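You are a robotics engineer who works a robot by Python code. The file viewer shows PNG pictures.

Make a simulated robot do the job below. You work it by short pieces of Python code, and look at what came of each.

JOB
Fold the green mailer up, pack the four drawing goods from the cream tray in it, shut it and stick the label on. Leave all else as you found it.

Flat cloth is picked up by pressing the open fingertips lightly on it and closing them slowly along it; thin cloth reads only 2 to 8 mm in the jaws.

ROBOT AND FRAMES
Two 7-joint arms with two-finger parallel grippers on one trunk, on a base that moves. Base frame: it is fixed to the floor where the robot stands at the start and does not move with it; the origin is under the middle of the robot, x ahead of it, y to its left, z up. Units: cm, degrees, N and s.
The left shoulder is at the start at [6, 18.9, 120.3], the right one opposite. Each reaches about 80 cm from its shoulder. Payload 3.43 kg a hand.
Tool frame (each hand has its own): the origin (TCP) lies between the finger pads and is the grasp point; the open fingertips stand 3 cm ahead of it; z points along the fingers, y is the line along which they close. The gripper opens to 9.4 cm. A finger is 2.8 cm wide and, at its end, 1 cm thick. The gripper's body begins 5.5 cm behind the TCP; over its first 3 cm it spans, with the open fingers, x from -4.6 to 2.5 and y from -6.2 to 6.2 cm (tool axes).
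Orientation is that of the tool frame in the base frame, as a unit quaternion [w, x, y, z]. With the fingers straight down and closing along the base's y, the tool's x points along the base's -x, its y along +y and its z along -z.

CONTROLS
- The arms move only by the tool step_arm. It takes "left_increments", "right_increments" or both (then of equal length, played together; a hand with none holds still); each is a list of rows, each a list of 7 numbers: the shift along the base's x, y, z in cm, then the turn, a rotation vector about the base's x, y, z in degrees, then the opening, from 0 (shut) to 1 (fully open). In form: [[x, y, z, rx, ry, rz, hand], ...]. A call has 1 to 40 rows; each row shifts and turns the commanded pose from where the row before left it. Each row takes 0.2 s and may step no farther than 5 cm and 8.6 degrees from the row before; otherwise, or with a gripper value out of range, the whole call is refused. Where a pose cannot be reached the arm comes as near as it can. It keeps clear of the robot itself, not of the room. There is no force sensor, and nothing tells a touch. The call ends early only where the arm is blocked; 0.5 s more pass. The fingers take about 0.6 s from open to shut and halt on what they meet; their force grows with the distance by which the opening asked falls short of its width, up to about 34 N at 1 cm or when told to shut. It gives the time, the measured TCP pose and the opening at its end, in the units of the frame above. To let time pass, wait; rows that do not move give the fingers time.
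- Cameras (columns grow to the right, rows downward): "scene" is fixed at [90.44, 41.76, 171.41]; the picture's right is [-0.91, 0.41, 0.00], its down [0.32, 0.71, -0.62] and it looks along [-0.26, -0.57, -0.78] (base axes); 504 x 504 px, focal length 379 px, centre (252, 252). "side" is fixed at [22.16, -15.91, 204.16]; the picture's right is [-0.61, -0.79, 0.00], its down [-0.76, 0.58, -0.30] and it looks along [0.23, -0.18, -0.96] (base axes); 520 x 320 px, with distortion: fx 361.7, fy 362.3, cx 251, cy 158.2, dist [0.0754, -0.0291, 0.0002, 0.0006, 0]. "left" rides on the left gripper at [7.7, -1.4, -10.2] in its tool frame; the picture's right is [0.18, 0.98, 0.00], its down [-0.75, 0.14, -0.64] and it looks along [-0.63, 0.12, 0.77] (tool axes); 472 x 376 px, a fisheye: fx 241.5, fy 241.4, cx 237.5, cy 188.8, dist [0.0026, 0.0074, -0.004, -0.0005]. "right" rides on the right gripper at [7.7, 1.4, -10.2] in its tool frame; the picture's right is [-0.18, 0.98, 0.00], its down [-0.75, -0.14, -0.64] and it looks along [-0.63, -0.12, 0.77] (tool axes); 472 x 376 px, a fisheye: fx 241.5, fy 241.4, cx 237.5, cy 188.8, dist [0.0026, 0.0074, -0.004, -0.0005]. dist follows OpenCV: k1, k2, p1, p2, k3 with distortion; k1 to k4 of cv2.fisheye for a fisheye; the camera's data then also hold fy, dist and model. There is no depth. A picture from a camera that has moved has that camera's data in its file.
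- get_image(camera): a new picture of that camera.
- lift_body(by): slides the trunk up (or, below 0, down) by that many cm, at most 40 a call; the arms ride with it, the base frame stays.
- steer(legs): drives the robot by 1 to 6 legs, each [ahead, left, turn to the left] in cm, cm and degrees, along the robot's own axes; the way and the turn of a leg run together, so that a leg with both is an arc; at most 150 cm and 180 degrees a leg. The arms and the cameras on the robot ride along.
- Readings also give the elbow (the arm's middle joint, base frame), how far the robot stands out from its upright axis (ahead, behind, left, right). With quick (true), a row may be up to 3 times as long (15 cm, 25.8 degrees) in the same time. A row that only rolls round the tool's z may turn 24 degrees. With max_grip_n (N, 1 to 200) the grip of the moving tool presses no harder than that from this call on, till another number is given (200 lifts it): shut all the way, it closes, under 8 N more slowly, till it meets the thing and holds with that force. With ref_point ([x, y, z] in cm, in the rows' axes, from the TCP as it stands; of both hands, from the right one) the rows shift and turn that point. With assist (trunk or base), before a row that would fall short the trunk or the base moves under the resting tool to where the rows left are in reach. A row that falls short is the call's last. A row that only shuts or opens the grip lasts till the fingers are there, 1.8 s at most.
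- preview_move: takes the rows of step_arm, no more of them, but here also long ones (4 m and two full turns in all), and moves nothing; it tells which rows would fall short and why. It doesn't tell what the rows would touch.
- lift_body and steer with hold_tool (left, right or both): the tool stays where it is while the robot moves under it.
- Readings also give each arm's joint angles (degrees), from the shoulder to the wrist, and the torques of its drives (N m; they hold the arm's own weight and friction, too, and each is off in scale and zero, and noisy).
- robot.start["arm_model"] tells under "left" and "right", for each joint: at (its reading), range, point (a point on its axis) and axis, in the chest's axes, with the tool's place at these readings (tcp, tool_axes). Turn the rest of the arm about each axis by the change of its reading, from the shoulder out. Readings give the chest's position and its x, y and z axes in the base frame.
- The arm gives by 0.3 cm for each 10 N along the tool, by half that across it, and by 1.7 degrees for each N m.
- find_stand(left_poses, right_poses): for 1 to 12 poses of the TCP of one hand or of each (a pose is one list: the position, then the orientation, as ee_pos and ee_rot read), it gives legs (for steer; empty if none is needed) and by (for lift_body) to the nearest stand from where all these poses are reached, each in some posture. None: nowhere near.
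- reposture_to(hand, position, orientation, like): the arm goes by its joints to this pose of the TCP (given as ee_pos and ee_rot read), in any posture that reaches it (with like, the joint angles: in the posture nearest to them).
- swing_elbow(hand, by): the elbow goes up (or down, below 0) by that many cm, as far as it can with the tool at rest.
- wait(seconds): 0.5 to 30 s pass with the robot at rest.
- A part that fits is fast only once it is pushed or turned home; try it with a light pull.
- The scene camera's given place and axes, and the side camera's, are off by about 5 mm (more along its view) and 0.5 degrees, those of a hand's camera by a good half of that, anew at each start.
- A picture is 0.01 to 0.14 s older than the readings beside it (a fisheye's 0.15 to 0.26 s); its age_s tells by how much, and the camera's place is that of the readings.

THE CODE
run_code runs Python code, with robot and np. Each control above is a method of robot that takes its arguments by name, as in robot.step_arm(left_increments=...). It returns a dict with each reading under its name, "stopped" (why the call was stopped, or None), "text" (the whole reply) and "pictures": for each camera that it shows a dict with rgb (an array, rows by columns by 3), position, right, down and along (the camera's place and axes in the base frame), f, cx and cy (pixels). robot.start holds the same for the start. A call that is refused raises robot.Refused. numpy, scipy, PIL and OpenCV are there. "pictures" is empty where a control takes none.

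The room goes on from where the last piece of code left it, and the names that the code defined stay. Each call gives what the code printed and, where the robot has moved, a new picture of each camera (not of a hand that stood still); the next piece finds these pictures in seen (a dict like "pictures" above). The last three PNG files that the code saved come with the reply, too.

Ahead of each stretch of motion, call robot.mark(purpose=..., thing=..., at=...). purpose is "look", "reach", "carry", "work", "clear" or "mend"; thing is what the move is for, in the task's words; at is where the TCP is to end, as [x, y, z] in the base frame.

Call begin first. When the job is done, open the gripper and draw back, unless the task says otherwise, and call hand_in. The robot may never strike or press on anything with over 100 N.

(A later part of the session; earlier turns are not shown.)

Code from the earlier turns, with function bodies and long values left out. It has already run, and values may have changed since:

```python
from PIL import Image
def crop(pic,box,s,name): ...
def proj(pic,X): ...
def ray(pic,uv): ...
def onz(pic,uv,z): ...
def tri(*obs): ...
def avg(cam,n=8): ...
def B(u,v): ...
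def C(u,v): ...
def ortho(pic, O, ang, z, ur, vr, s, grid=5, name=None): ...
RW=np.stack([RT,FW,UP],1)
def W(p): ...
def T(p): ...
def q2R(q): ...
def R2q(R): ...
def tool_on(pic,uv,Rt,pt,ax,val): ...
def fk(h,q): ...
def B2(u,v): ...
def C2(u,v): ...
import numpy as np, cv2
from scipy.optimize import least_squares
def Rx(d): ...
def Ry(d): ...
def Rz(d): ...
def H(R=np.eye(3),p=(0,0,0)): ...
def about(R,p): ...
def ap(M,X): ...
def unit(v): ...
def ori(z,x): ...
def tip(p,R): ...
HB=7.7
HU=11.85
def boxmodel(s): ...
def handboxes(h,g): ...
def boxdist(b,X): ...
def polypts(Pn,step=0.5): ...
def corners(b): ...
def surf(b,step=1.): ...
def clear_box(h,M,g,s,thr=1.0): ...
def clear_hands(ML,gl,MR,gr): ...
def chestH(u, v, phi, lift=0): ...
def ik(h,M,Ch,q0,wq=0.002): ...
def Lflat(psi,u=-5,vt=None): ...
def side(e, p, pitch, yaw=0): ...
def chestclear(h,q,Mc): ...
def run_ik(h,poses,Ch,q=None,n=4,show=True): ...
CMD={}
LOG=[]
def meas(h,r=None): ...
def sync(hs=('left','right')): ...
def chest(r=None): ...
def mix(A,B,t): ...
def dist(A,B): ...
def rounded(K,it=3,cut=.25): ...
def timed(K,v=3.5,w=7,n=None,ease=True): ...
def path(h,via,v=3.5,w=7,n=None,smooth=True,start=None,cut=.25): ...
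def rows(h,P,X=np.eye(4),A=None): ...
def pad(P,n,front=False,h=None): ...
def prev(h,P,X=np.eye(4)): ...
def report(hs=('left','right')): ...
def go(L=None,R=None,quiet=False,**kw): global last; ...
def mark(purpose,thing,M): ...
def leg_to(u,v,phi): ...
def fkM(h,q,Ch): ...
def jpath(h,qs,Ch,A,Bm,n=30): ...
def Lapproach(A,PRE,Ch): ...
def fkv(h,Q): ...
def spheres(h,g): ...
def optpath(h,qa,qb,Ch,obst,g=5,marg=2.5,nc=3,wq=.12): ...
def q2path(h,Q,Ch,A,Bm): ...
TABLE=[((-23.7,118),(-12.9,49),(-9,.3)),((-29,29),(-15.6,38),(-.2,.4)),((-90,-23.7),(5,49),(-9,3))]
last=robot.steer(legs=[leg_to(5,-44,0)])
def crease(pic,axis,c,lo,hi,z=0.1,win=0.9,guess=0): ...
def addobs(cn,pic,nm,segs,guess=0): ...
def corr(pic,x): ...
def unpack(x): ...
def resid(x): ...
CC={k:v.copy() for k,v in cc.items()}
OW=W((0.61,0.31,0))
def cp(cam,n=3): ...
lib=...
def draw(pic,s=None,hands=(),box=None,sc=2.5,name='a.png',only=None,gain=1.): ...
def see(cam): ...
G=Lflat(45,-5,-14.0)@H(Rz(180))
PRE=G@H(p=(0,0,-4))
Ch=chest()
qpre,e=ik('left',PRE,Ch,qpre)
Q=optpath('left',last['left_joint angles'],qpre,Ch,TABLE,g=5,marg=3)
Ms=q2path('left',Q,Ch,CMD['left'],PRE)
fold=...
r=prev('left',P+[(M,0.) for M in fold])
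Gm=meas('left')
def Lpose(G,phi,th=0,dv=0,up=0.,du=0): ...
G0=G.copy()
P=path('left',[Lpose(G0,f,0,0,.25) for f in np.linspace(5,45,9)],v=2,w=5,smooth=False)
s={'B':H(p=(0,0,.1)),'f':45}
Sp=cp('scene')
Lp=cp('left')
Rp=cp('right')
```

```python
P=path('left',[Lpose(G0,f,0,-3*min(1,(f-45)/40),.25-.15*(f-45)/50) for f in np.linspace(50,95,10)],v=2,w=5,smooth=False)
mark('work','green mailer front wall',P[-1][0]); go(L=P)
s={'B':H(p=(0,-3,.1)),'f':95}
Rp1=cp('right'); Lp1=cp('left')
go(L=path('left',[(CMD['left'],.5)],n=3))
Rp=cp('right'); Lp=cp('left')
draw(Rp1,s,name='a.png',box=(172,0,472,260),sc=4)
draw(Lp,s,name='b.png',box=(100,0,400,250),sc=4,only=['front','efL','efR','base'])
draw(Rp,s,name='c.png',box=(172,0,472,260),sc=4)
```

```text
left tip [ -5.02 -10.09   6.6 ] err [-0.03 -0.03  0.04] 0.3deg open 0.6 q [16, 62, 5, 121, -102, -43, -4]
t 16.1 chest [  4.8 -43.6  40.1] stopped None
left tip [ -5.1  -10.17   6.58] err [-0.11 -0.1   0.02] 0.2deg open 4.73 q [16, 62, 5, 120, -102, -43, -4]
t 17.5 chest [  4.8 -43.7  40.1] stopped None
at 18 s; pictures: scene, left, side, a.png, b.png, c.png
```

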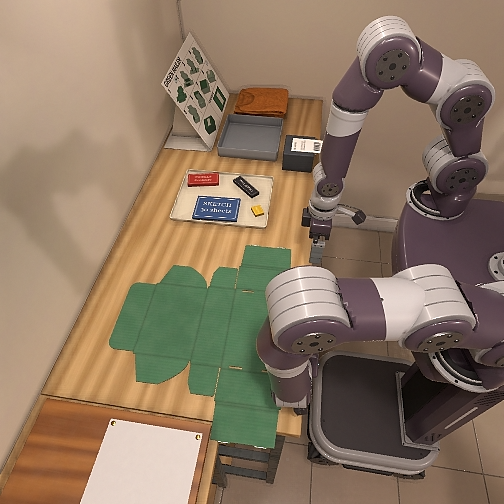

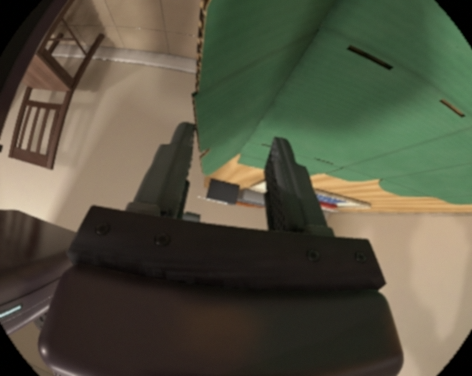

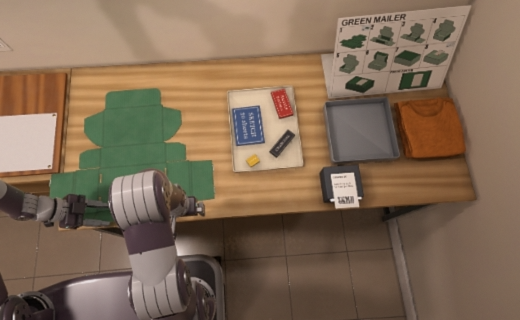

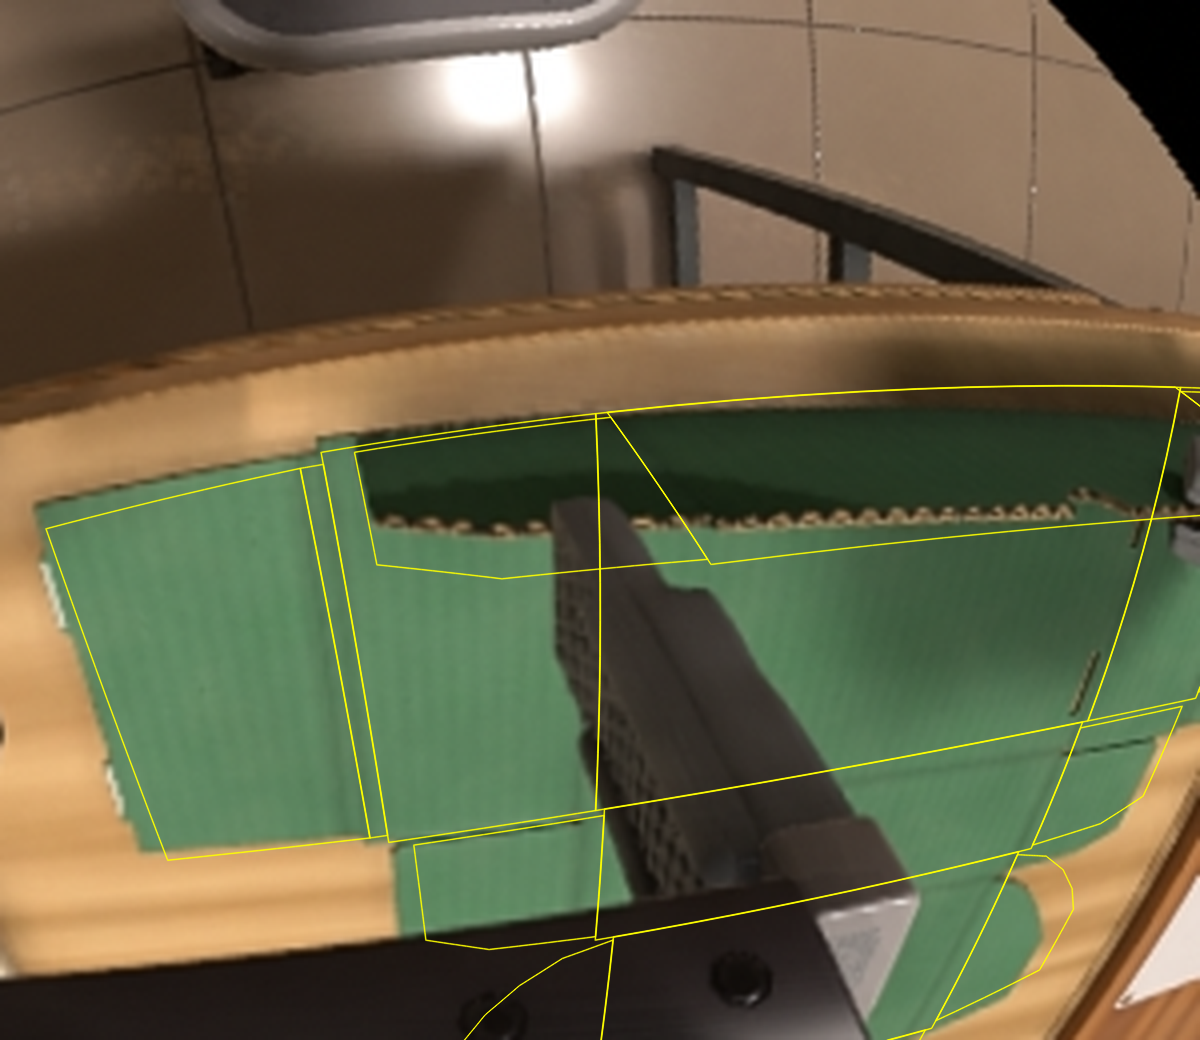

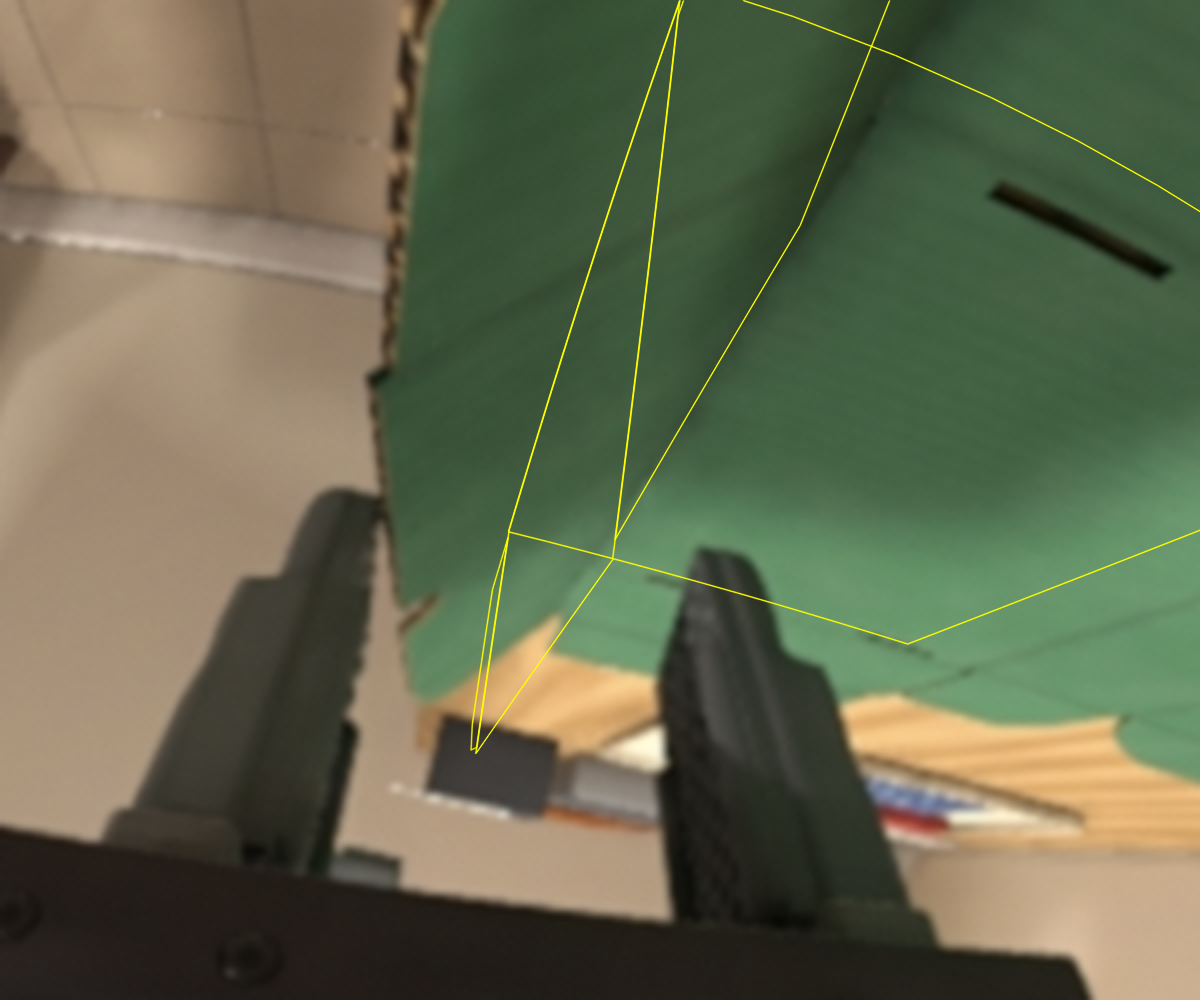

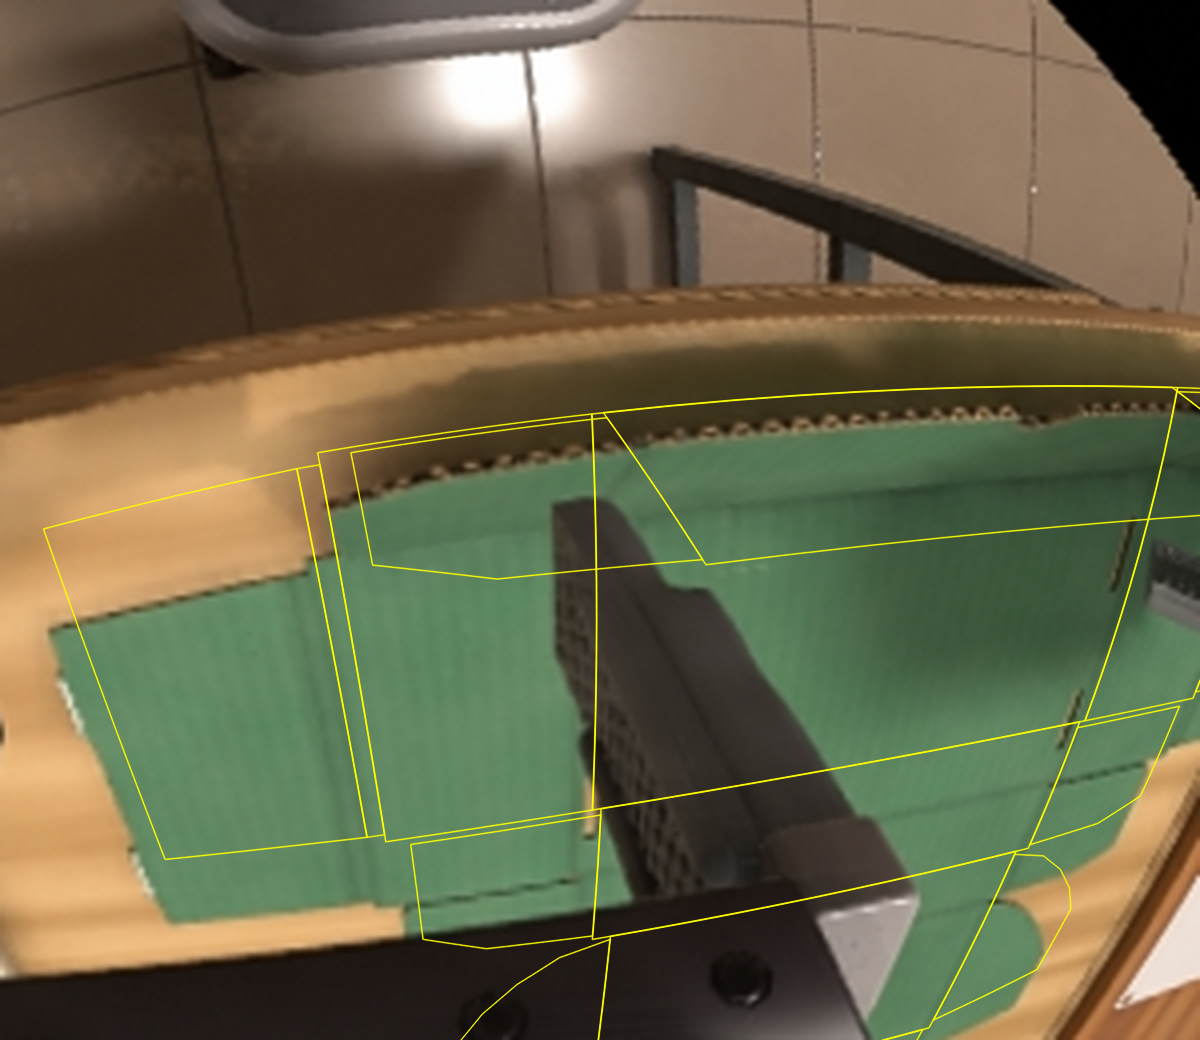

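```python
from scipy.spatial import cKDTree
def greenpts(pic):
    im=cv2.GaussianBlur(pic['rgb'].astype(np.float32),(0,0),.5); k=3
    im=cv2.resize(im,None,fx=k,fy=k,interpolation=cv2.INTER_LINEAR); r_,g_,b_=im[...,0],im[...,1],im[...,2]
    m=((g_-r_)/(g_+r_+12)>0.055)&(g_>b_*1.12)
    m=cv2.morphologyEx(m.astype(np.uint8),cv2.MORPH_OPEN,np.ones((4,4),np.uint8))
    cs,_=cv2.findContours(m,cv2.RETR_LIST,cv2.CHAIN_APPROX_NONE); P=np.concatenate([c[:,0] for c in cs if len(c)>25])[::3]
    nm=(1-m).astype(np.float32); er=cv2.erode(nm,np.ones((7,7),np.uint8)); wsum=cv2.blur(er,(15,15))+1e-6
    o=np.stack([cv2.blur(im[...,i]*er,(15,15))/wsum for i in range(3)],-1)[P[:,1],P[:,0]]
    warm=(o[:,0]>o[:,2]*1.27)&(o[:,1]>o[:,2]*1.1)
    ok=warm&(P[:,0]>6)&(P[:,1]>6)&(P[:,0]<m.shape[1]-6)&(P[:,1]<m.shape[0]-6)
    return (P[ok]+.5)/k-.5
def mkB(s):
    g=lambda k:s.get(k,0.)
    return H(Rz(g('yaw')),(g('u'),g('v'),.12+g('w')))@about(Ry(-g('roll')),(-HU,0,0))@about(Rx(-g('pitch')),(0,HB,0))
def full(s): s=dict(s); s['B']=mkB(s); return s
def edgesamples(s):
    A=[];Bq=[]
    for n,(M,Pn) in boxmodel(full(s)).items():
        for i in range(len(Pn)):
            a_,b_=Pn[i],Pn[(i+1)%len(Pn)]; k=max(2,int(np.linalg.norm(b_-a_)/.25+.5)); t=np.linspace(0,1,k+1)[:,None]; Z=a_+(b_-a_)*t; A.append(Z[:-1]);Bq.append(Z[1:])
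    return np.concatenate(A),np.concatenate(Bq)
def fit(s,free,pics,gates=(1.5,1.,.6,.4,.3),pts=()):
    s=dict(s); s.pop('B',None); G_=[greenpts(p) for p in pics]; x0=np.array([s.get(k,0.) for k in free]); x=x0.copy()
    sg=np.array([2. if k in('u','v','w') else 15. for k in free])
    for gate in gates:
        A,Bq=edgesamples({**s,**dict(zip(free,x))}); as_=[]
        for p,Gp in zip(pics,G_):
            Xw=W((A+Bq)/2); dd=np.linalg.norm(Xw-p['position'],axis=1); d,i=cKDTree(proj(p,Xw)).query(Gp); ok=d*dd[i]/p['f']<gate+.15
            as_.append((i[ok],Gp[ok],dd[i[ok]]/p['f']))
        def f(x):
            sx={**s,**dict(zip(free,x))}; A,Bq=edgesamples(sx); out=[]
            for p,(i,Gp,sc) in zip(pics,as_):
                if not len(i): continue
                a_=proj(p,W(A[i])); b_=proj(p,W(Bq[i])); t=b_-a_; t/=np.linalg.norm(t,axis=1)[:,None]+1e-9
                out.append(((Gp-a_)[:,0]*t[:,1]-(Gp-a_)[:,1]*t[:,0])*sc/np.hypot(.12,.5*sc))
            if pts:
                bm=boxmodel(full(sx))
                for p,n,j,uv in pts: out.append((proj(p,W(bm[n][1][j]))[0]-uv)*1.5)
            return np.concatenate(out+[(x-x0)/sg])
        r=least_squares(f,x,loss='soft_l1',max_nfev=12); x=r.x
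    s.update(zip(free,map(float,x))); print({k:round(s[k],2) for k in free},'n',[(len(a[0]),len(g)) for a,g in zip(as_,G_)],'med',np.median(np.abs(r.fun)).round(2)); return s
Sp=cp('scene'); Dp=cp('side')
s=fit({'u':.8,'v':-.2,'f':50},['u','v','yaw','f'],[Sp,Dp,Rp,Lp])
s1=fit({'u':.5,'v':-2.8,'f':88,'yaw':-2},['u','v','yaw','f','pitch','roll'],[Rp1,Lp1])
draw(Rp,full(s),name='a.png',box=(172,0,472,260),sc=3.5); draw(Lp,full(s),name='b.png',box=(100,0,472,250),sc=3)
print(clear_box('left',meas('left'),4.73,full(s),1.5))
```

```text
{'u': 0.89, 'v': 0.08, 'yaw': 0.93, 'f': 52.44} n [(595, 799), (328, 687), (628, 785), (465, 556)] med 0.87
{'u': 0.64, 'v': -2.3, 'yaw': -2.56, 'f': 85.82, 'pitch': 0.75, 'roll': -0.57} n [(989, 1172), (740, 835)] med 0.96
[('f-', 'front', 0.2)]
at 18 s; pictures: a.png, b.png
```

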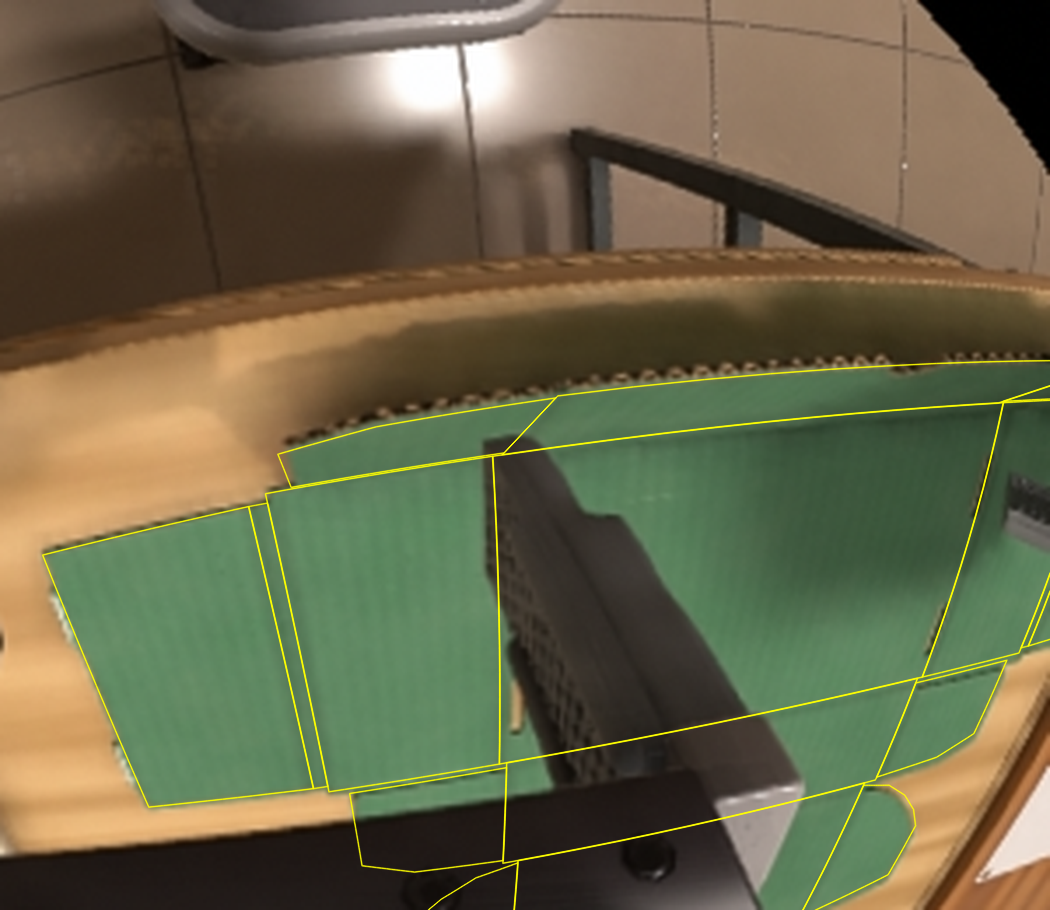

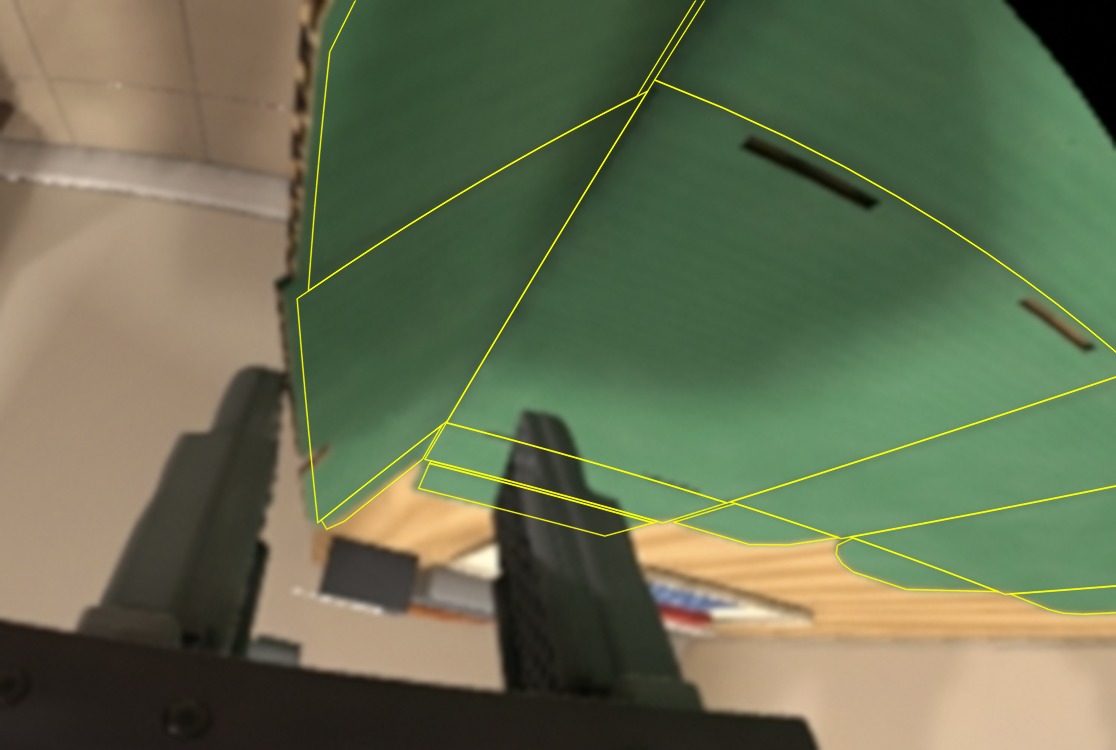

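```python
DV=-3.5
Gf=tip((-5,-HB-4.6,.1),ori((1,1,0),(-1,1,0)))   # deeper pinch, in flat box coordinates
Lp_=lambda phi,th=0:Lpose(Gf,phi,th,DV,0,0.5)
def behind(th,r=18,ut=10,pitch=12,off=1.6):
    t=np.radians(th); return side(1,(ut+.5,DV+HB+r*np.cos(t)+off*np.sin(t),r*np.sin(t)-off*np.cos(t)),pitch)
Lk=[('70',Lp_(70)),('85',Lp_(85)),('t25',Lp_(105,25)),('t60',Lp_(105,60)),('t100',Lp_(100,100)),('t50',Lp_(100,50)),('80',Lp_(80)),('ob',Lp_(135)),('90',Lp_(92))]
Rk=[('press',side(1,(12,22.5+DV,0),50)),('b53',behind(50)),('b90',behind(90)),('b130',behind(132)),('earb',side(1,(17,9.5+DV,4),40)),('earb2',side(1,(7.5,2.8+DV,4),40)),('earf',side(1,(17,-9.5+DV,4),40)),('earf2',side(1,(7.5,-2.8+DV,4),40)),('under',side(1,(26,DV,1),40)),('top',side(1,(12,DV,14),50)),('sq',side(1,(11,DV,2),88))]
for S_ in [(4.7,-37,0,-3),(3,-39,12,-3),(0,-36,10,-3)]:
    Ch=chestH(*S_); Ch[2,3]-=.6; print(S_)
    run_ik('left',Lk,Ch,q=last['left_joint angles'],n=3); run_ik('right',Rk,Ch,q=[0,90,-10,50,-140,-55,150],n=3)
```

```text
(4.7, -37, 0, -3)
   left 70 0.0 -1.7 [29, 51, 39, 127, -68, -53, -76]
   left 85 0.0 2.2 [21, 52, 27, 129, -78, -44, -46]
   left t25 0.0 8.0 [14, 48, 6, 130, -115, -45, 15]
   left t60 0.0 14.2 [12, 42, -2, 125, -127, -55, 37]
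   left t100 0.0 23.5 [10, 50, -8, 107, -130, -62, 48]
   left t50 0.0 11.0 [13, 40, 2, 131, -119, -49, 23]
   left 80 0.0 0.9 [23, 46, 38, 124, -75, -46, -54]
   left ob 0.0 13.3 [11, 72, 6, 100, -137, -62, 56]
   left 90 0.0 4.0 [19, 44, 36, 118, -91, -41, -24]
   right press 0.0 19.3 [4, 84, -3, 65, -127, -53, 136]
   right b53 0.0 19.8 [12, 82, -1, 68, -106, -86, 121]
   right b90 0.0 19.8 [15, 58, 9, 101, -107, -81, 101]
   right b130 0.0 7.8 [22, 56, 21, 117, -109, -73, 77]
   right earb 0.0 19.6 [17, 65, 10, 95, -115, -54, 103]
   right earb2 0.0 13.7 [4, 56, 20, 108, -89, -50, 84]
   right earf 0.0 2.8 [32, 53, 30, 120, -101, -41, 60]
   right earf2 0.0 8.2 [4, 52, 28, 115, -81, -51, 70]
   right under 0.0 15.1 [36, 65, 15, 99, -127, -50, 91]
   right top 0.0 11.0 [7, 32, 16, 128, -102, -41, 96]
   right sq 0.0 11.0 [-23, 42, 23, 114, -77, -2, 100]
(3, -39, 12, -3)
   left 70 0.0 2.7 [1, 55, 26, 127, -63, -57, -62]
   left 85 0.0 7.2 [-2, 56, 16, 126, -79, -46, -31]
   left t25 0.0 12.5 [-4, 53, 0, 122, -117, -49, 27]
   left t60 0.0 18.5 [-5, 49, -7, 114, -127, -59, 47]
   left t100 0.0 27.0 [-7, 59, -13, 92, -131, -67, 58]
   left t50 0.0 15.4 [-5, 46, -3, 121, -120, -52, 34]
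   left 80 0.0 6.0 [-1, 52, 24, 124, -73, -49, -41]
   left ob 0.0 17.4 [-6, 78, -1, 90, -136, -69, 65]
   left 90 0.0 8.7 [-3, 51, 22, 117, -91, -44, -11]
   right press 0.0 20.3 [20, 80, -1, 69, -127, -52, 130]
   right b53 0.0 20.7 [28, 80, 0, 71, -110, -87, 118]
   right b90 0.0 18.8 [33, 57, 10, 103, -112, -82, 100]
   right b130 0.0 6.4 [42, 56, 21, 117, -117, -71, 77]
   right earb 0.0 20.1 [35, 64, 11, 96, -119, -54, 101]
   right earb2 0.0 12.3 [22, 55, 22, 110, -94, -49, 80]
   right earf 0.0 3.0 [54, 53, 29, 120, -112, -38, 63]
   right earf2 0.0 6.8 [25, 52, 30, 116, -87, -48, 67]
   right under 0.0 15.9 [54, 66, 15, 98, -134, -51, 92]
   right top 0.0 9.5 [27, 30, 18, 129, -107, -41, 94]
   right sq 0.0 10.4 [-6, 29, 44, 107, -73, -2, 92]
(0, -36, 10, -3)
   left 70 0.0 -1.5 [-4, 55, 33, 130, -54, -65, -68]
   left 85 0.0 3.3 [-6, 54, 21, 130, -66, -51, -41]
   left t25 0.0 8.7 [-7, 50, 3, 129, -106, -46, 18]
   left t60 0.0 14.8 [-7, 45, -5, 122, -121, -54, 42]
   left t100 0.0 23.9 [-8, 53, -11, 104, -126, -61, 54]
   left t50 0.0 11.6 [-7, 42, -1, 129, -111, -49, 27]
   left 80 0.0 2.0 [-5, 50, 30, 127, -62, -54, -49]
   left ob 0.0 13.9 [-8, 75, 2, 98, -130, -63, 59]
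   left 90 0.0 5.0 [-6, 48, 29, 121, -79, -46, -22]
   right press 0.0 20.9 [22, 77, 2, 75, -126, -51, 124]
   right b53 0.0 21.2 [30, 77, 2, 75, -113, -88, 114]
   right b90 0.0 16.7 [36, 56, 11, 105, -117, -82, 97]
   right b130 0.0 4.6 [48, 55, 22, 117, -125, -69, 78]
   right earb 0.0 18.4 [38, 62, 12, 98, -123, -54, 98]
   right earb2 0.0 10.1 [27, 54, 25, 112, -98, -48, 76]
   right earf 0.0 2.6 [61, 54, 28, 120, -124, -35, 67]
   right earf2 0.0 4.6 [31, 50, 34, 117, -92, -46, 63]
   right under 0.0 15.6 [58, 65, 15, 97, -140, -52, 92]
   right top 0.0 7.3 [32, 28, 21, 131, -112, -40, 90]
   right sq 0.0 7.5 [-4, 17, 60, 103, -72, -2, 86]
at 18 s; pictures: none, as the robot has not moved
```

```python
s['f']=50.
Bs=mkB(s)@H(p=(0,0,-.1))
def onfront(Bs,f,r,u=-5.5): return Bs@about(Rx(-f),(0,-HB,.1))@tip((u,-HB-r,.1),ori((1,1,0),(-1,1,0)))
Gd=onfront(Bs,50,4.6)
mid=mix(CMD['left'],onfront(Bs,50,6.0),.6)
P=path('left',[(mid,.48),(onfront(Bs,50,5.6),.38),(Gd,.32)],v=1.5,w=6)
for M,g in P: print(ap(M,(0,0,3)).round(1),clear_box('left',M,g*9.4,full(s),.6))
r=prev('left',P)
if 'every row' in r['text']:
    mark('reach','green mailer front wall',Gd); go(L=P)
    Rp=cp('right'); Lp=cp('left'); Sp=cp('scene'); Dp=cp('side')
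    s=fit(s,['u','v','yaw','f'],[Sp,Dp,Rp,Lp])
    draw(Rp,full(s),name='a.png',box=(172,0,472,260),sc=3.5); draw(Lp,full(s),name='b.png',box=(100,0,472,250),sc=3)
```

```text
[ -5.  -10.1   6.4] [('f-', 'front', -0.1)]
[ -4.9 -10.3   6.1] [('f-', 'front', 0.0)]
[ -4.8 -10.5   5.8] [('f-', 'front', 0.2), ('F-', 'front', 0.6)]
[ -4.7 -10.7   5.5] [('f-', 'front', 0.5), ('F-', 'front', 0.5)]
[ -4.7 -10.8   5.3] []
[ -4.6 -11.    5. ] []
[ -4.5 -11.1   4.7] []
[ -4.4 -11.    4.2] []
[ -4.4 -10.6   3.6] []
left 9 every row is in reach
left tip [ -4.36 -10.73   3.72] err [ 0.07 -0.14  0.07] 0.3deg open 3.03 q [24, 70, 28, 118, -62, -70, -88]
t 19.7 chest [  4.7 -43.6  40.3] stopped None
{'u': 0.97, 'v': 1.01, 'yaw': 2.7, 'f': 43.09} n [(695, 867), (368, 728), (653, 829), (433, 538)] med 0.77
at 20 s; pictures: scene, left, side, a.png, b.png
```

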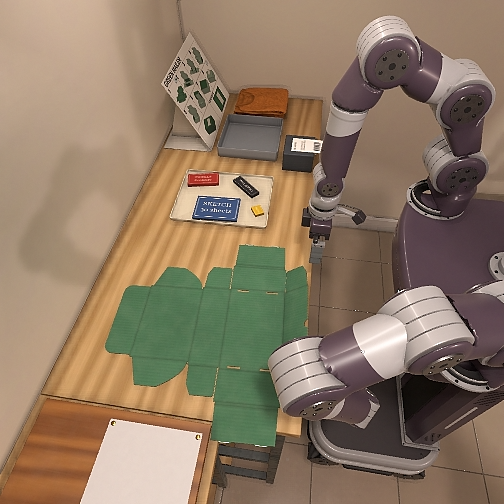

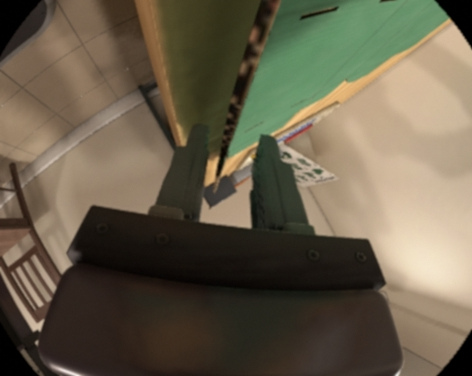

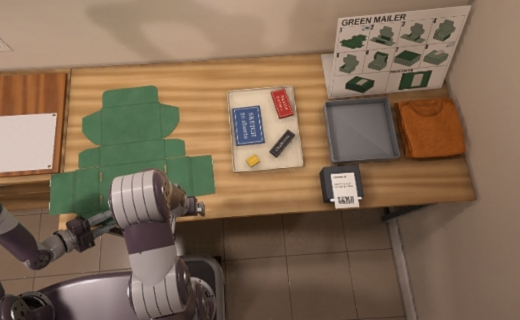

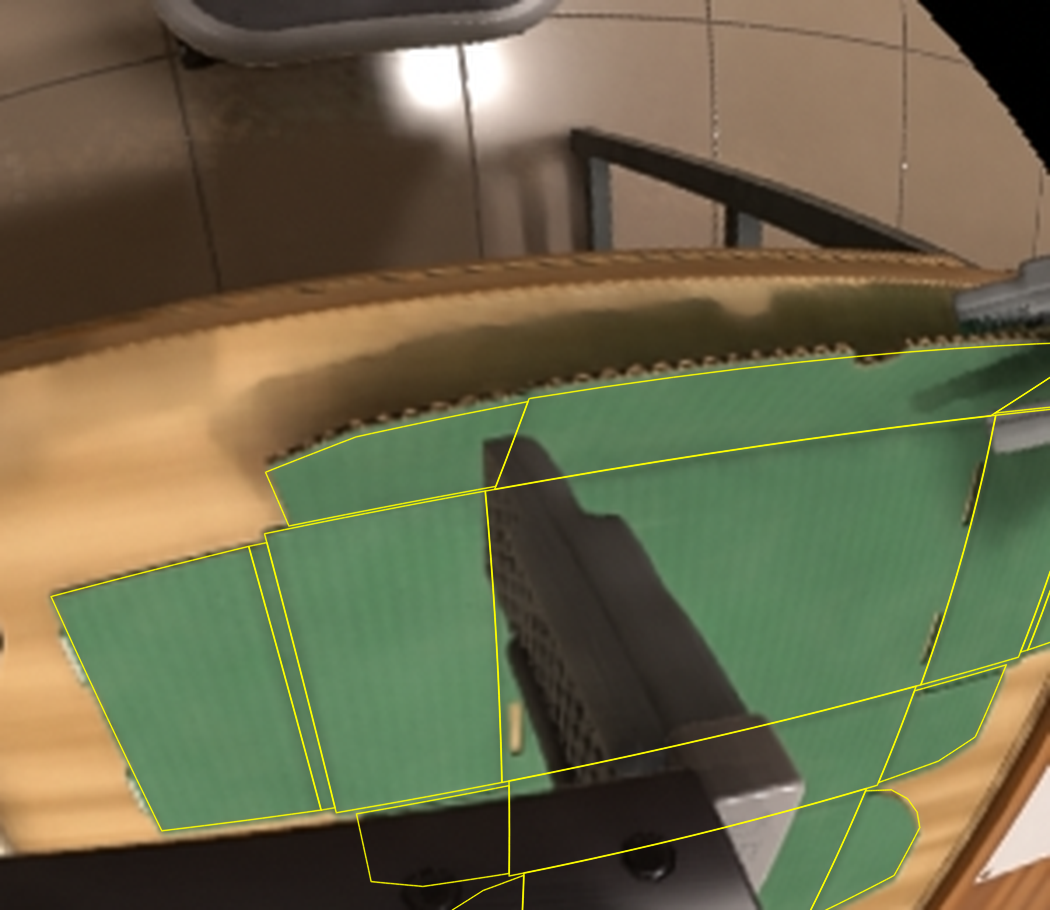

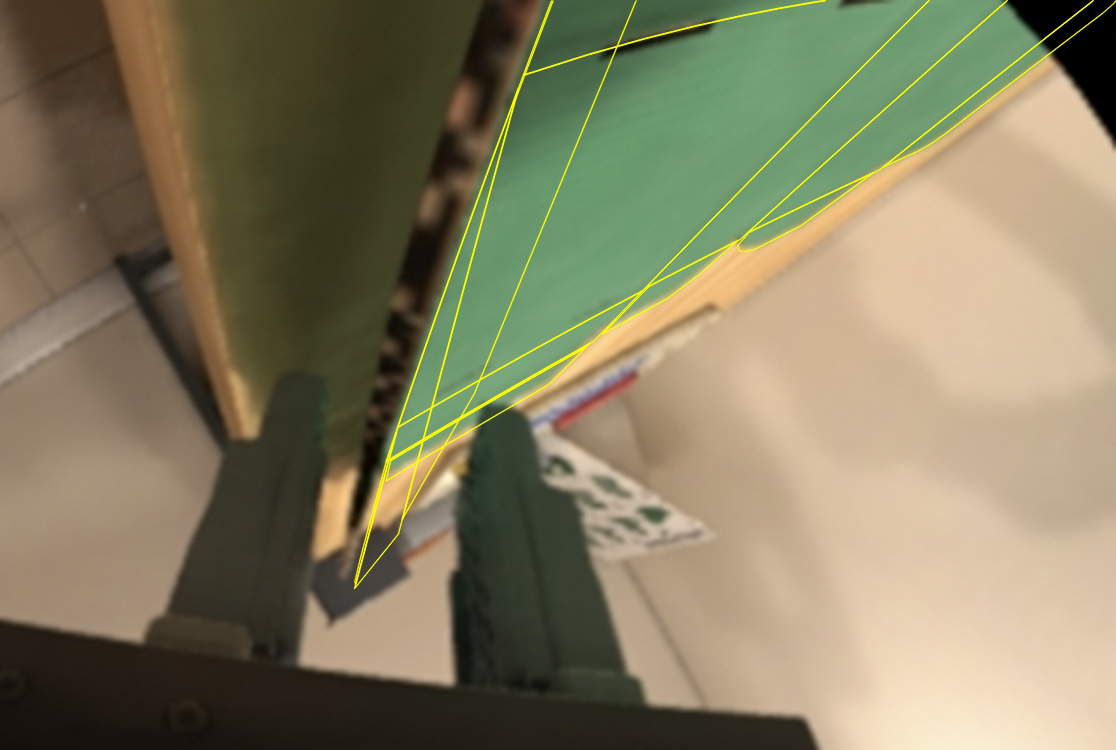

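```python
Bs=mkB(s)@H(p=(0,0,-.1))
Gd=onfront(Bs,44,4.5)
P=path('left',[(Gd,.2)],v=1,w=4)+[(Gd,0.),(Gd,0.)]
go(L=P)
Bt=H(p=(.5,-3.7,0))
P=path('left',[onfront(mix(Bs,Bt,min(1,t*1.1))@H(p=(0,0,.08)),44+41*t,4.5) for t in np.linspace(.1,1,10)],v=1.5,w=5,smooth=False)
r=prev('left',P); mark('work','green mailer front wall',P[-1][0]); go(L=P)
Rp=cp('right'); Lp=cp('left'); Sp=cp('scene'); Dp=cp('side')
s=fit({'u':.5,'v':-3.5,'f':82},['u','v','yaw','f','pitch','roll'],[Sp,Dp,Rp,Lp])
draw(Rp,full(s),name='a.png',box=(172,0,472,260),sc=3.5); draw(Lp,full(s),name='b.png',box=(100,0,472,250),sc=3)
```

```text
left tip [ -4.04 -10.14   3.32] err [-0.03 -0.05  0.07] 0.1deg open 0.72 q [23, 72, 30, 116, -59, -76, -93]
t 21.3 chest [  4.7 -43.7  40.3] stopped None
left 10 every row is in reach
left tip [ -5.06 -11.67   4.76] err [-0.07  0.04  0.09] 0.1deg open 0.73 q [18, 63, 12, 122, -84, -44, -32]
t 23.7 chest [  4.7 -43.6  40.3] stopped None
{'u': 0.69, 'v': -3.4, 'yaw': 0.34, 'f': 81.86, 'pitch': 0.53, 'roll': -0.84} n [(621, 805), (290, 683), (1051, 1197), (794, 957)] med 1.08
at 24 s; pictures: scene, left, side, a.png, b.png
```

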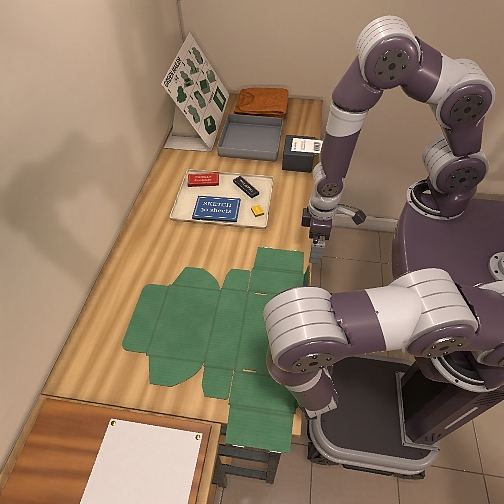

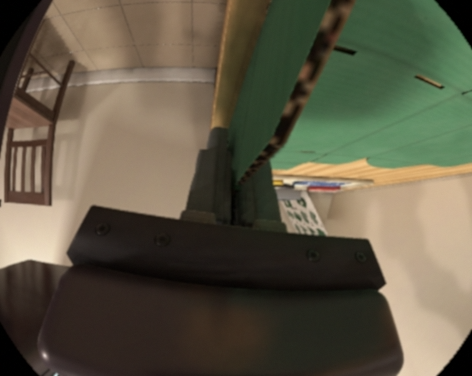

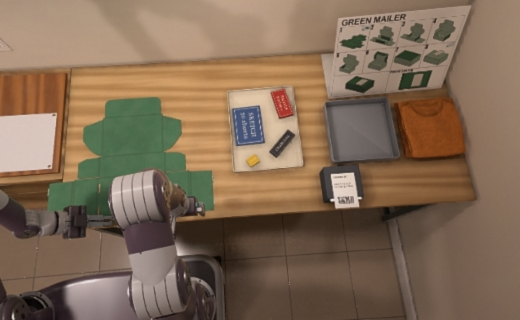

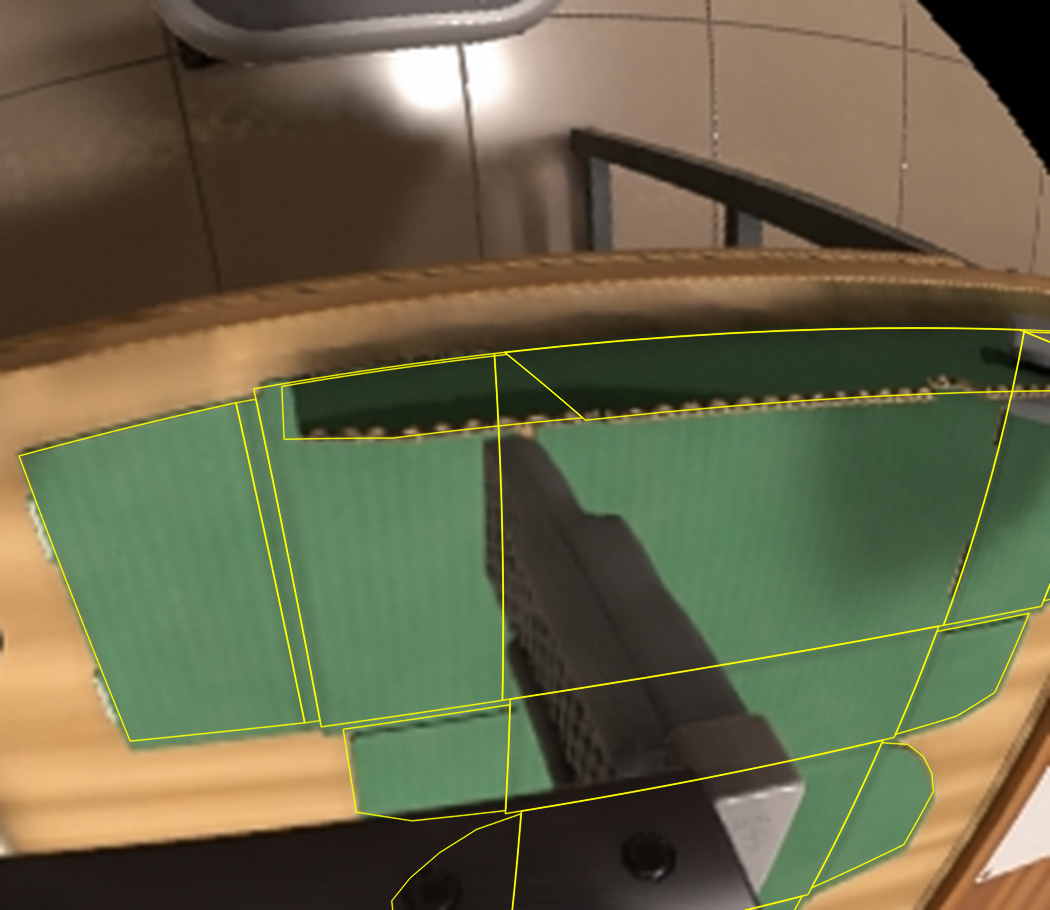

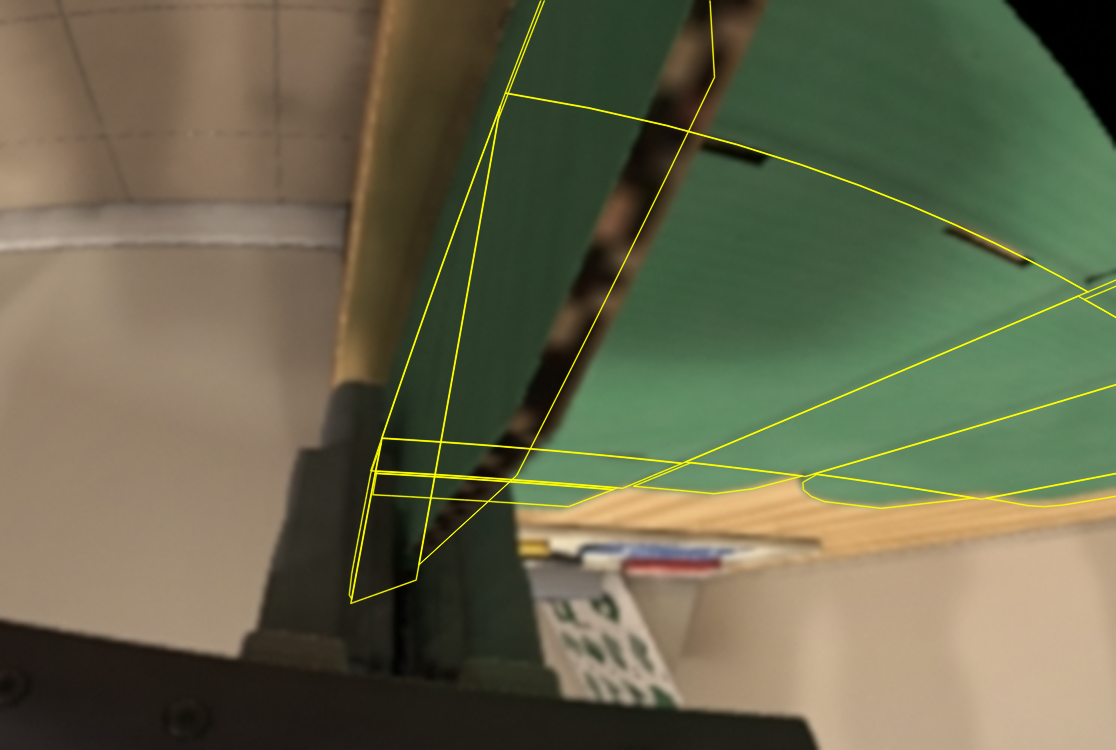

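```python
Lhold=CMD['left'].copy()
mark('reach','green mailer lid',side(1,(12,19,0),50))
print(leg_to(2.4,-39.3,12))
last=robot.steer(legs=[leg_to(2.4,-39.3,12)],hold_tool='left'); print(last['text'][:200]); sync(('right',)); report(); print(last['robot x, y, heading'])
```

```text
[4.618217009956311, 1.7807077575281591, 12.599999999999994]
t: 26.1
left_ee_pos: [63.76, 12.1, 86.89]
left_ee_rot: [0.219, 0.819, 0.427, -0.314]
left_opening: 0.72
left_joint angles: [-1.6, 62.0, 14.7, 122.7, -75.8, -46.6, -34.6]
left_joint torques: [0.77, -10
left tip [ -4.93 -11.67   4.72] err [0.08 0.04 0.06] 0.3deg open 0.72 q [-2, 62, 15, 123, -76, -47, -35]
right tip [11.53 -5.76 12.16] err [0. 0. 0.] 0.0deg open 9.4 q [-8, 20, 32, 124, 0, 4, 8]
t 26.1 chest [  2.5 -39.4  40.3] stopped None
[35.27, 19.14, -21.2]
at 26 s; pictures: scene, right, side
```

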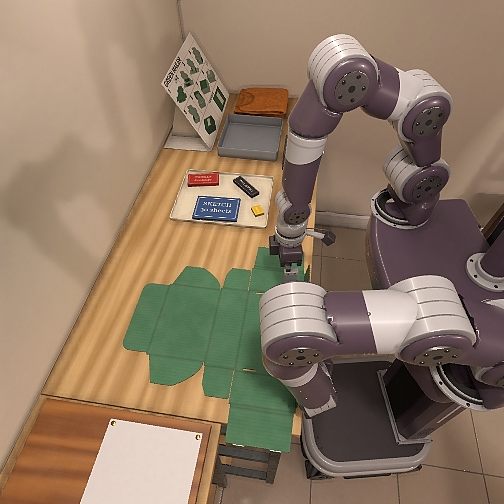

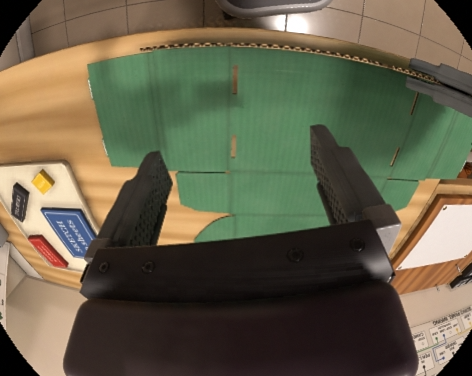

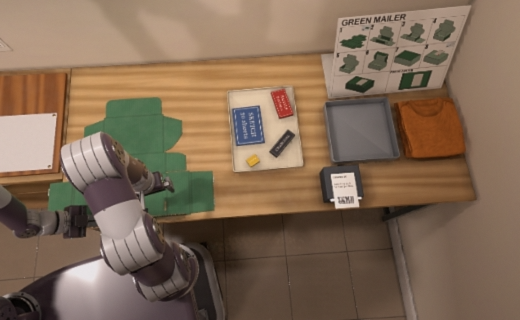

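```python
Rp=cp('right'); Lp=cp('left'); Sp=cp('scene'); Dp=cp('side')
s=fit(s,['u','v','yaw','f'],[Sp,Dp,Rp,Lp])
Ch=chest()
PRS=side(1,(11.0,21.0,2.2),50)
qp,e=ik('right',PRS,Ch,np.array([20,80,-1,69,-127,-52,130.])); print(qp.round(),e)
OB=TABLE+[((-19,20),(-12.5,-10.5),(0,8)),((35.5,61),(2,34),(0,3)),((-25,-3),(-18,-5),(0,22))]
Q=optpath('right',last['right_joint angles'],qp,Ch,OB,g=3,marg=3)
Ms=q2path('right',Q,Ch,CMD['right'],PRS)
P=timed([(M,1-min(1,1.5*t)) for M,t in zip(Ms,np.linspace(0,1,len(Ms)))],4,8)
for M,g in P[::2]: print(ap(M,(0,0,3)).round(1),clear_box('right',M,g*9.4,full(s),2),clear_hands(CMD['left'],.7,M,g*9.4))
DV=-3.4
nxt=[side(1,(11,21,.6),50),side(1,(21,21,4),45),behind(50,ut=20),behind(50),behind(70),behind(90),behind(112),behind(135),behind(90),behind(85,ut=21),side(1,(20,9.5+DV,4),40),side(1,(7.5,2.8+DV,4),40)]
r=prev('right',P+[(M,0.) for M in nxt])
```

```text
{'u': 0.96, 'v': -3.35, 'yaw': 0.22, 'f': 82.87} n [(565, 715), (258, 686), (770, 1172), (738, 950)] med 1.23
[  19.   87.   -4.   60. -130.  -56.  137.] 0.0006030174505135324
clear -0.5 chest -0.2 len 29.5
[11.5 -3.9 11.6] [] 12.7
[11.   3.1  9.1] [] 16.8
[10.6  8.8  7.5] [] 20.0
[10.1 14.5  6.9] [] 23.4
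[10.9 20.   3.7] [] 29.1
right 22 every row is in reach
at 26 s; pictures: scene, side
```

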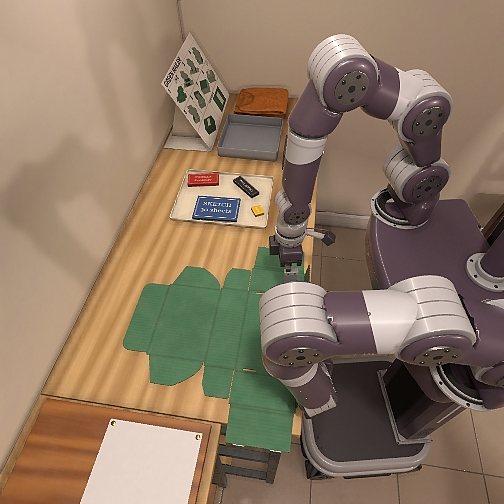

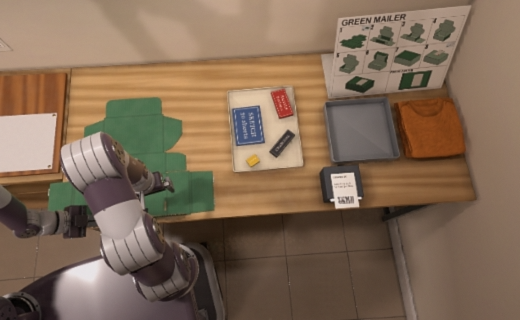

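```python
K=[(M,1-min(1,1.5*t)) for M,t in zip(Ms,np.linspace(0,1,len(Ms)))]
P=timed(K,2.6,5)+path('right',[side(1,(11,21,1.3),50)],n=2,start=(PRS,0.))
r=prev('right',P+[(M,0.) for M in nxt])
if 'every row' in r['text']:
    mark('reach','green mailer lid',P[-1][0]); go(R=P); print(last['right_joint torques'])
    go(R=path('right',[side(1,(11,21,.6),50)],n=2)); print(last['right_joint torques'])
```

```text
right 28 right hand would fall short: row 15, 17, 18, 19, 20, 21, 22, 23, 24, 25, 26, 27 (row 15: joint 6 at its end (1 is at the shoulder); short by 0.3 cm and 0.0 degrees; another posture of the arm reaches the last pose; with assist the robot looks for a place from which the rows are in reach)
at 26 s; pictures: scene, side
```

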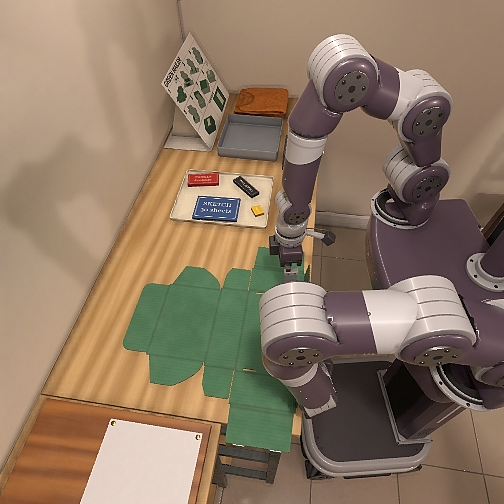

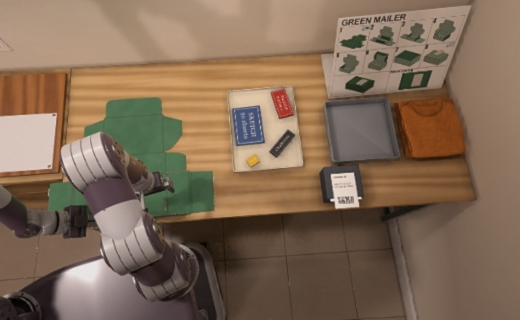

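```python
qa=np.array(last['right_joint angles'])
for vias in ([[-2,28,22,112,-15,-18,22],[8,55,5,90,-70,-35,80]],[[-2,28,22,112,-10,-25,15],[8,55,5,90,-60,-42,70]]):
    Ms,qs=jpath('right',[qa]+vias+[qp],Ch,CMD['right'],PRS)
    t0=ap(Ms[0],(0,0,3)); t1=ap(PRS,(0,0,3))
    K=[(M,1-min(1,1.5*t)) for M,t in zip(Ms,np.linspace(0,1,len(Ms)))]
    P=timed(K,3.2,7)+path('right',[side(1,(11,21,1.3),50)],n=2,start=(PRS,0.))
    print([ap(M,(0,0,3)).round().astype(int).tolist() for M,g in P[::2]],[clear_box('right',M,g*9.4,full(s),1.5) for M,g in P[::2]])
    r=prev('right',P+[(M,0.) for M in nxt])
    if 'every row' in r['text']: break
```

```text
[[11, -4, 12], [10, 2, 14], [8, 9, 16], [7, 15, 18], [5, 21, 20], [4, 26, 20], [4, 28, 16], [6, 26, 11], [9, 23, 6], [11, 21, 2], [11, 21, 1]] [[], [], [], [], [], [], [], [], [], [], [('f-', 'lid', 1.0), ('f-', 'wR', 1.0), ('f+', 'table', 1.3), ('f-', 'table', 0.7)]]
right 33 every row is in reach
at 26 s; pictures: scene, side
```

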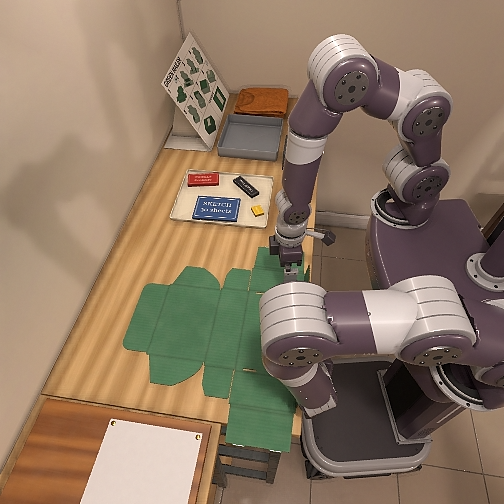

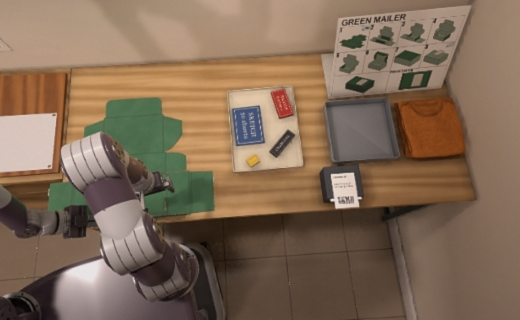

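```python
for bl in (.25,.45,.7,1.):
    K=[]
    for M,t in zip(Ms,np.linspace(0,1,len(Ms))):
        pl=t0*(1-t)+t1*t+[0,0,8*t*(1-t)]; K.append((tip(bl*ap(M,(0,0,3))+(1-bl)*pl,M[:3,:3]),1-min(1,1.5*t)))
    P=timed(K,3.0,6)+path('right',[side(1,(11,21,1.4),50)],n=2,start=(PRS,0.))
    r=prev('right',P+[(M,0.) for M in nxt])
    if 'every row' in r['text']: break
print(bl,[ap(M,(0,0,3)).round().astype(int).tolist() for M,g in P[::2]],[clear_box('right',M,g*9.4,full(s),1.5) for M,g in P[:-2]])
mark('reach','green mailer lid',P[-1][0]); go(R=P); print(last['right_joint torques'])
go(R=path('right',[side(1,(11,21,.6),50)],n=2)); print(last['right_joint torques'])
```

```text
right 33 every row is in reach
0.25 [[11, -5, 12], [11, -1, 12], [11, 3, 12], [10, 7, 12], [10, 11, 12], [9, 15, 11], [9, 18, 9], [10, 19, 6], [10, 20, 4], [11, 21, 2], [11, 21, 1]] [[], [], [], [], [], [], [], [], [], [], [], [], [], [], [], [], [], [], []]
right tip [11.07 21.07  1.4 ] err [ 0.08  0.05 -0.01] 0.4deg open 0.0 q [19, 87, 0, 57, -129, -56, 136]
t 31.4 chest [  2.6 -39.2  40.6] stopped None
[0.71, -19.02, -12.91, -5.47, 0.59, -0.33, 0.0]
right tip [10.88 21.12  0.82] err [-0.11  0.11  0.21] 0.4deg open 0.0 q [19, 88, 0, 55, -129, -56, 136]
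t 32.1 chest [  2.6 -39.2  40.6] stopped None
[0.69, -17.2, -11.57, -4.76, 0.53, -0.06, -0.04]
at 32 s; pictures: scene, right, side
```

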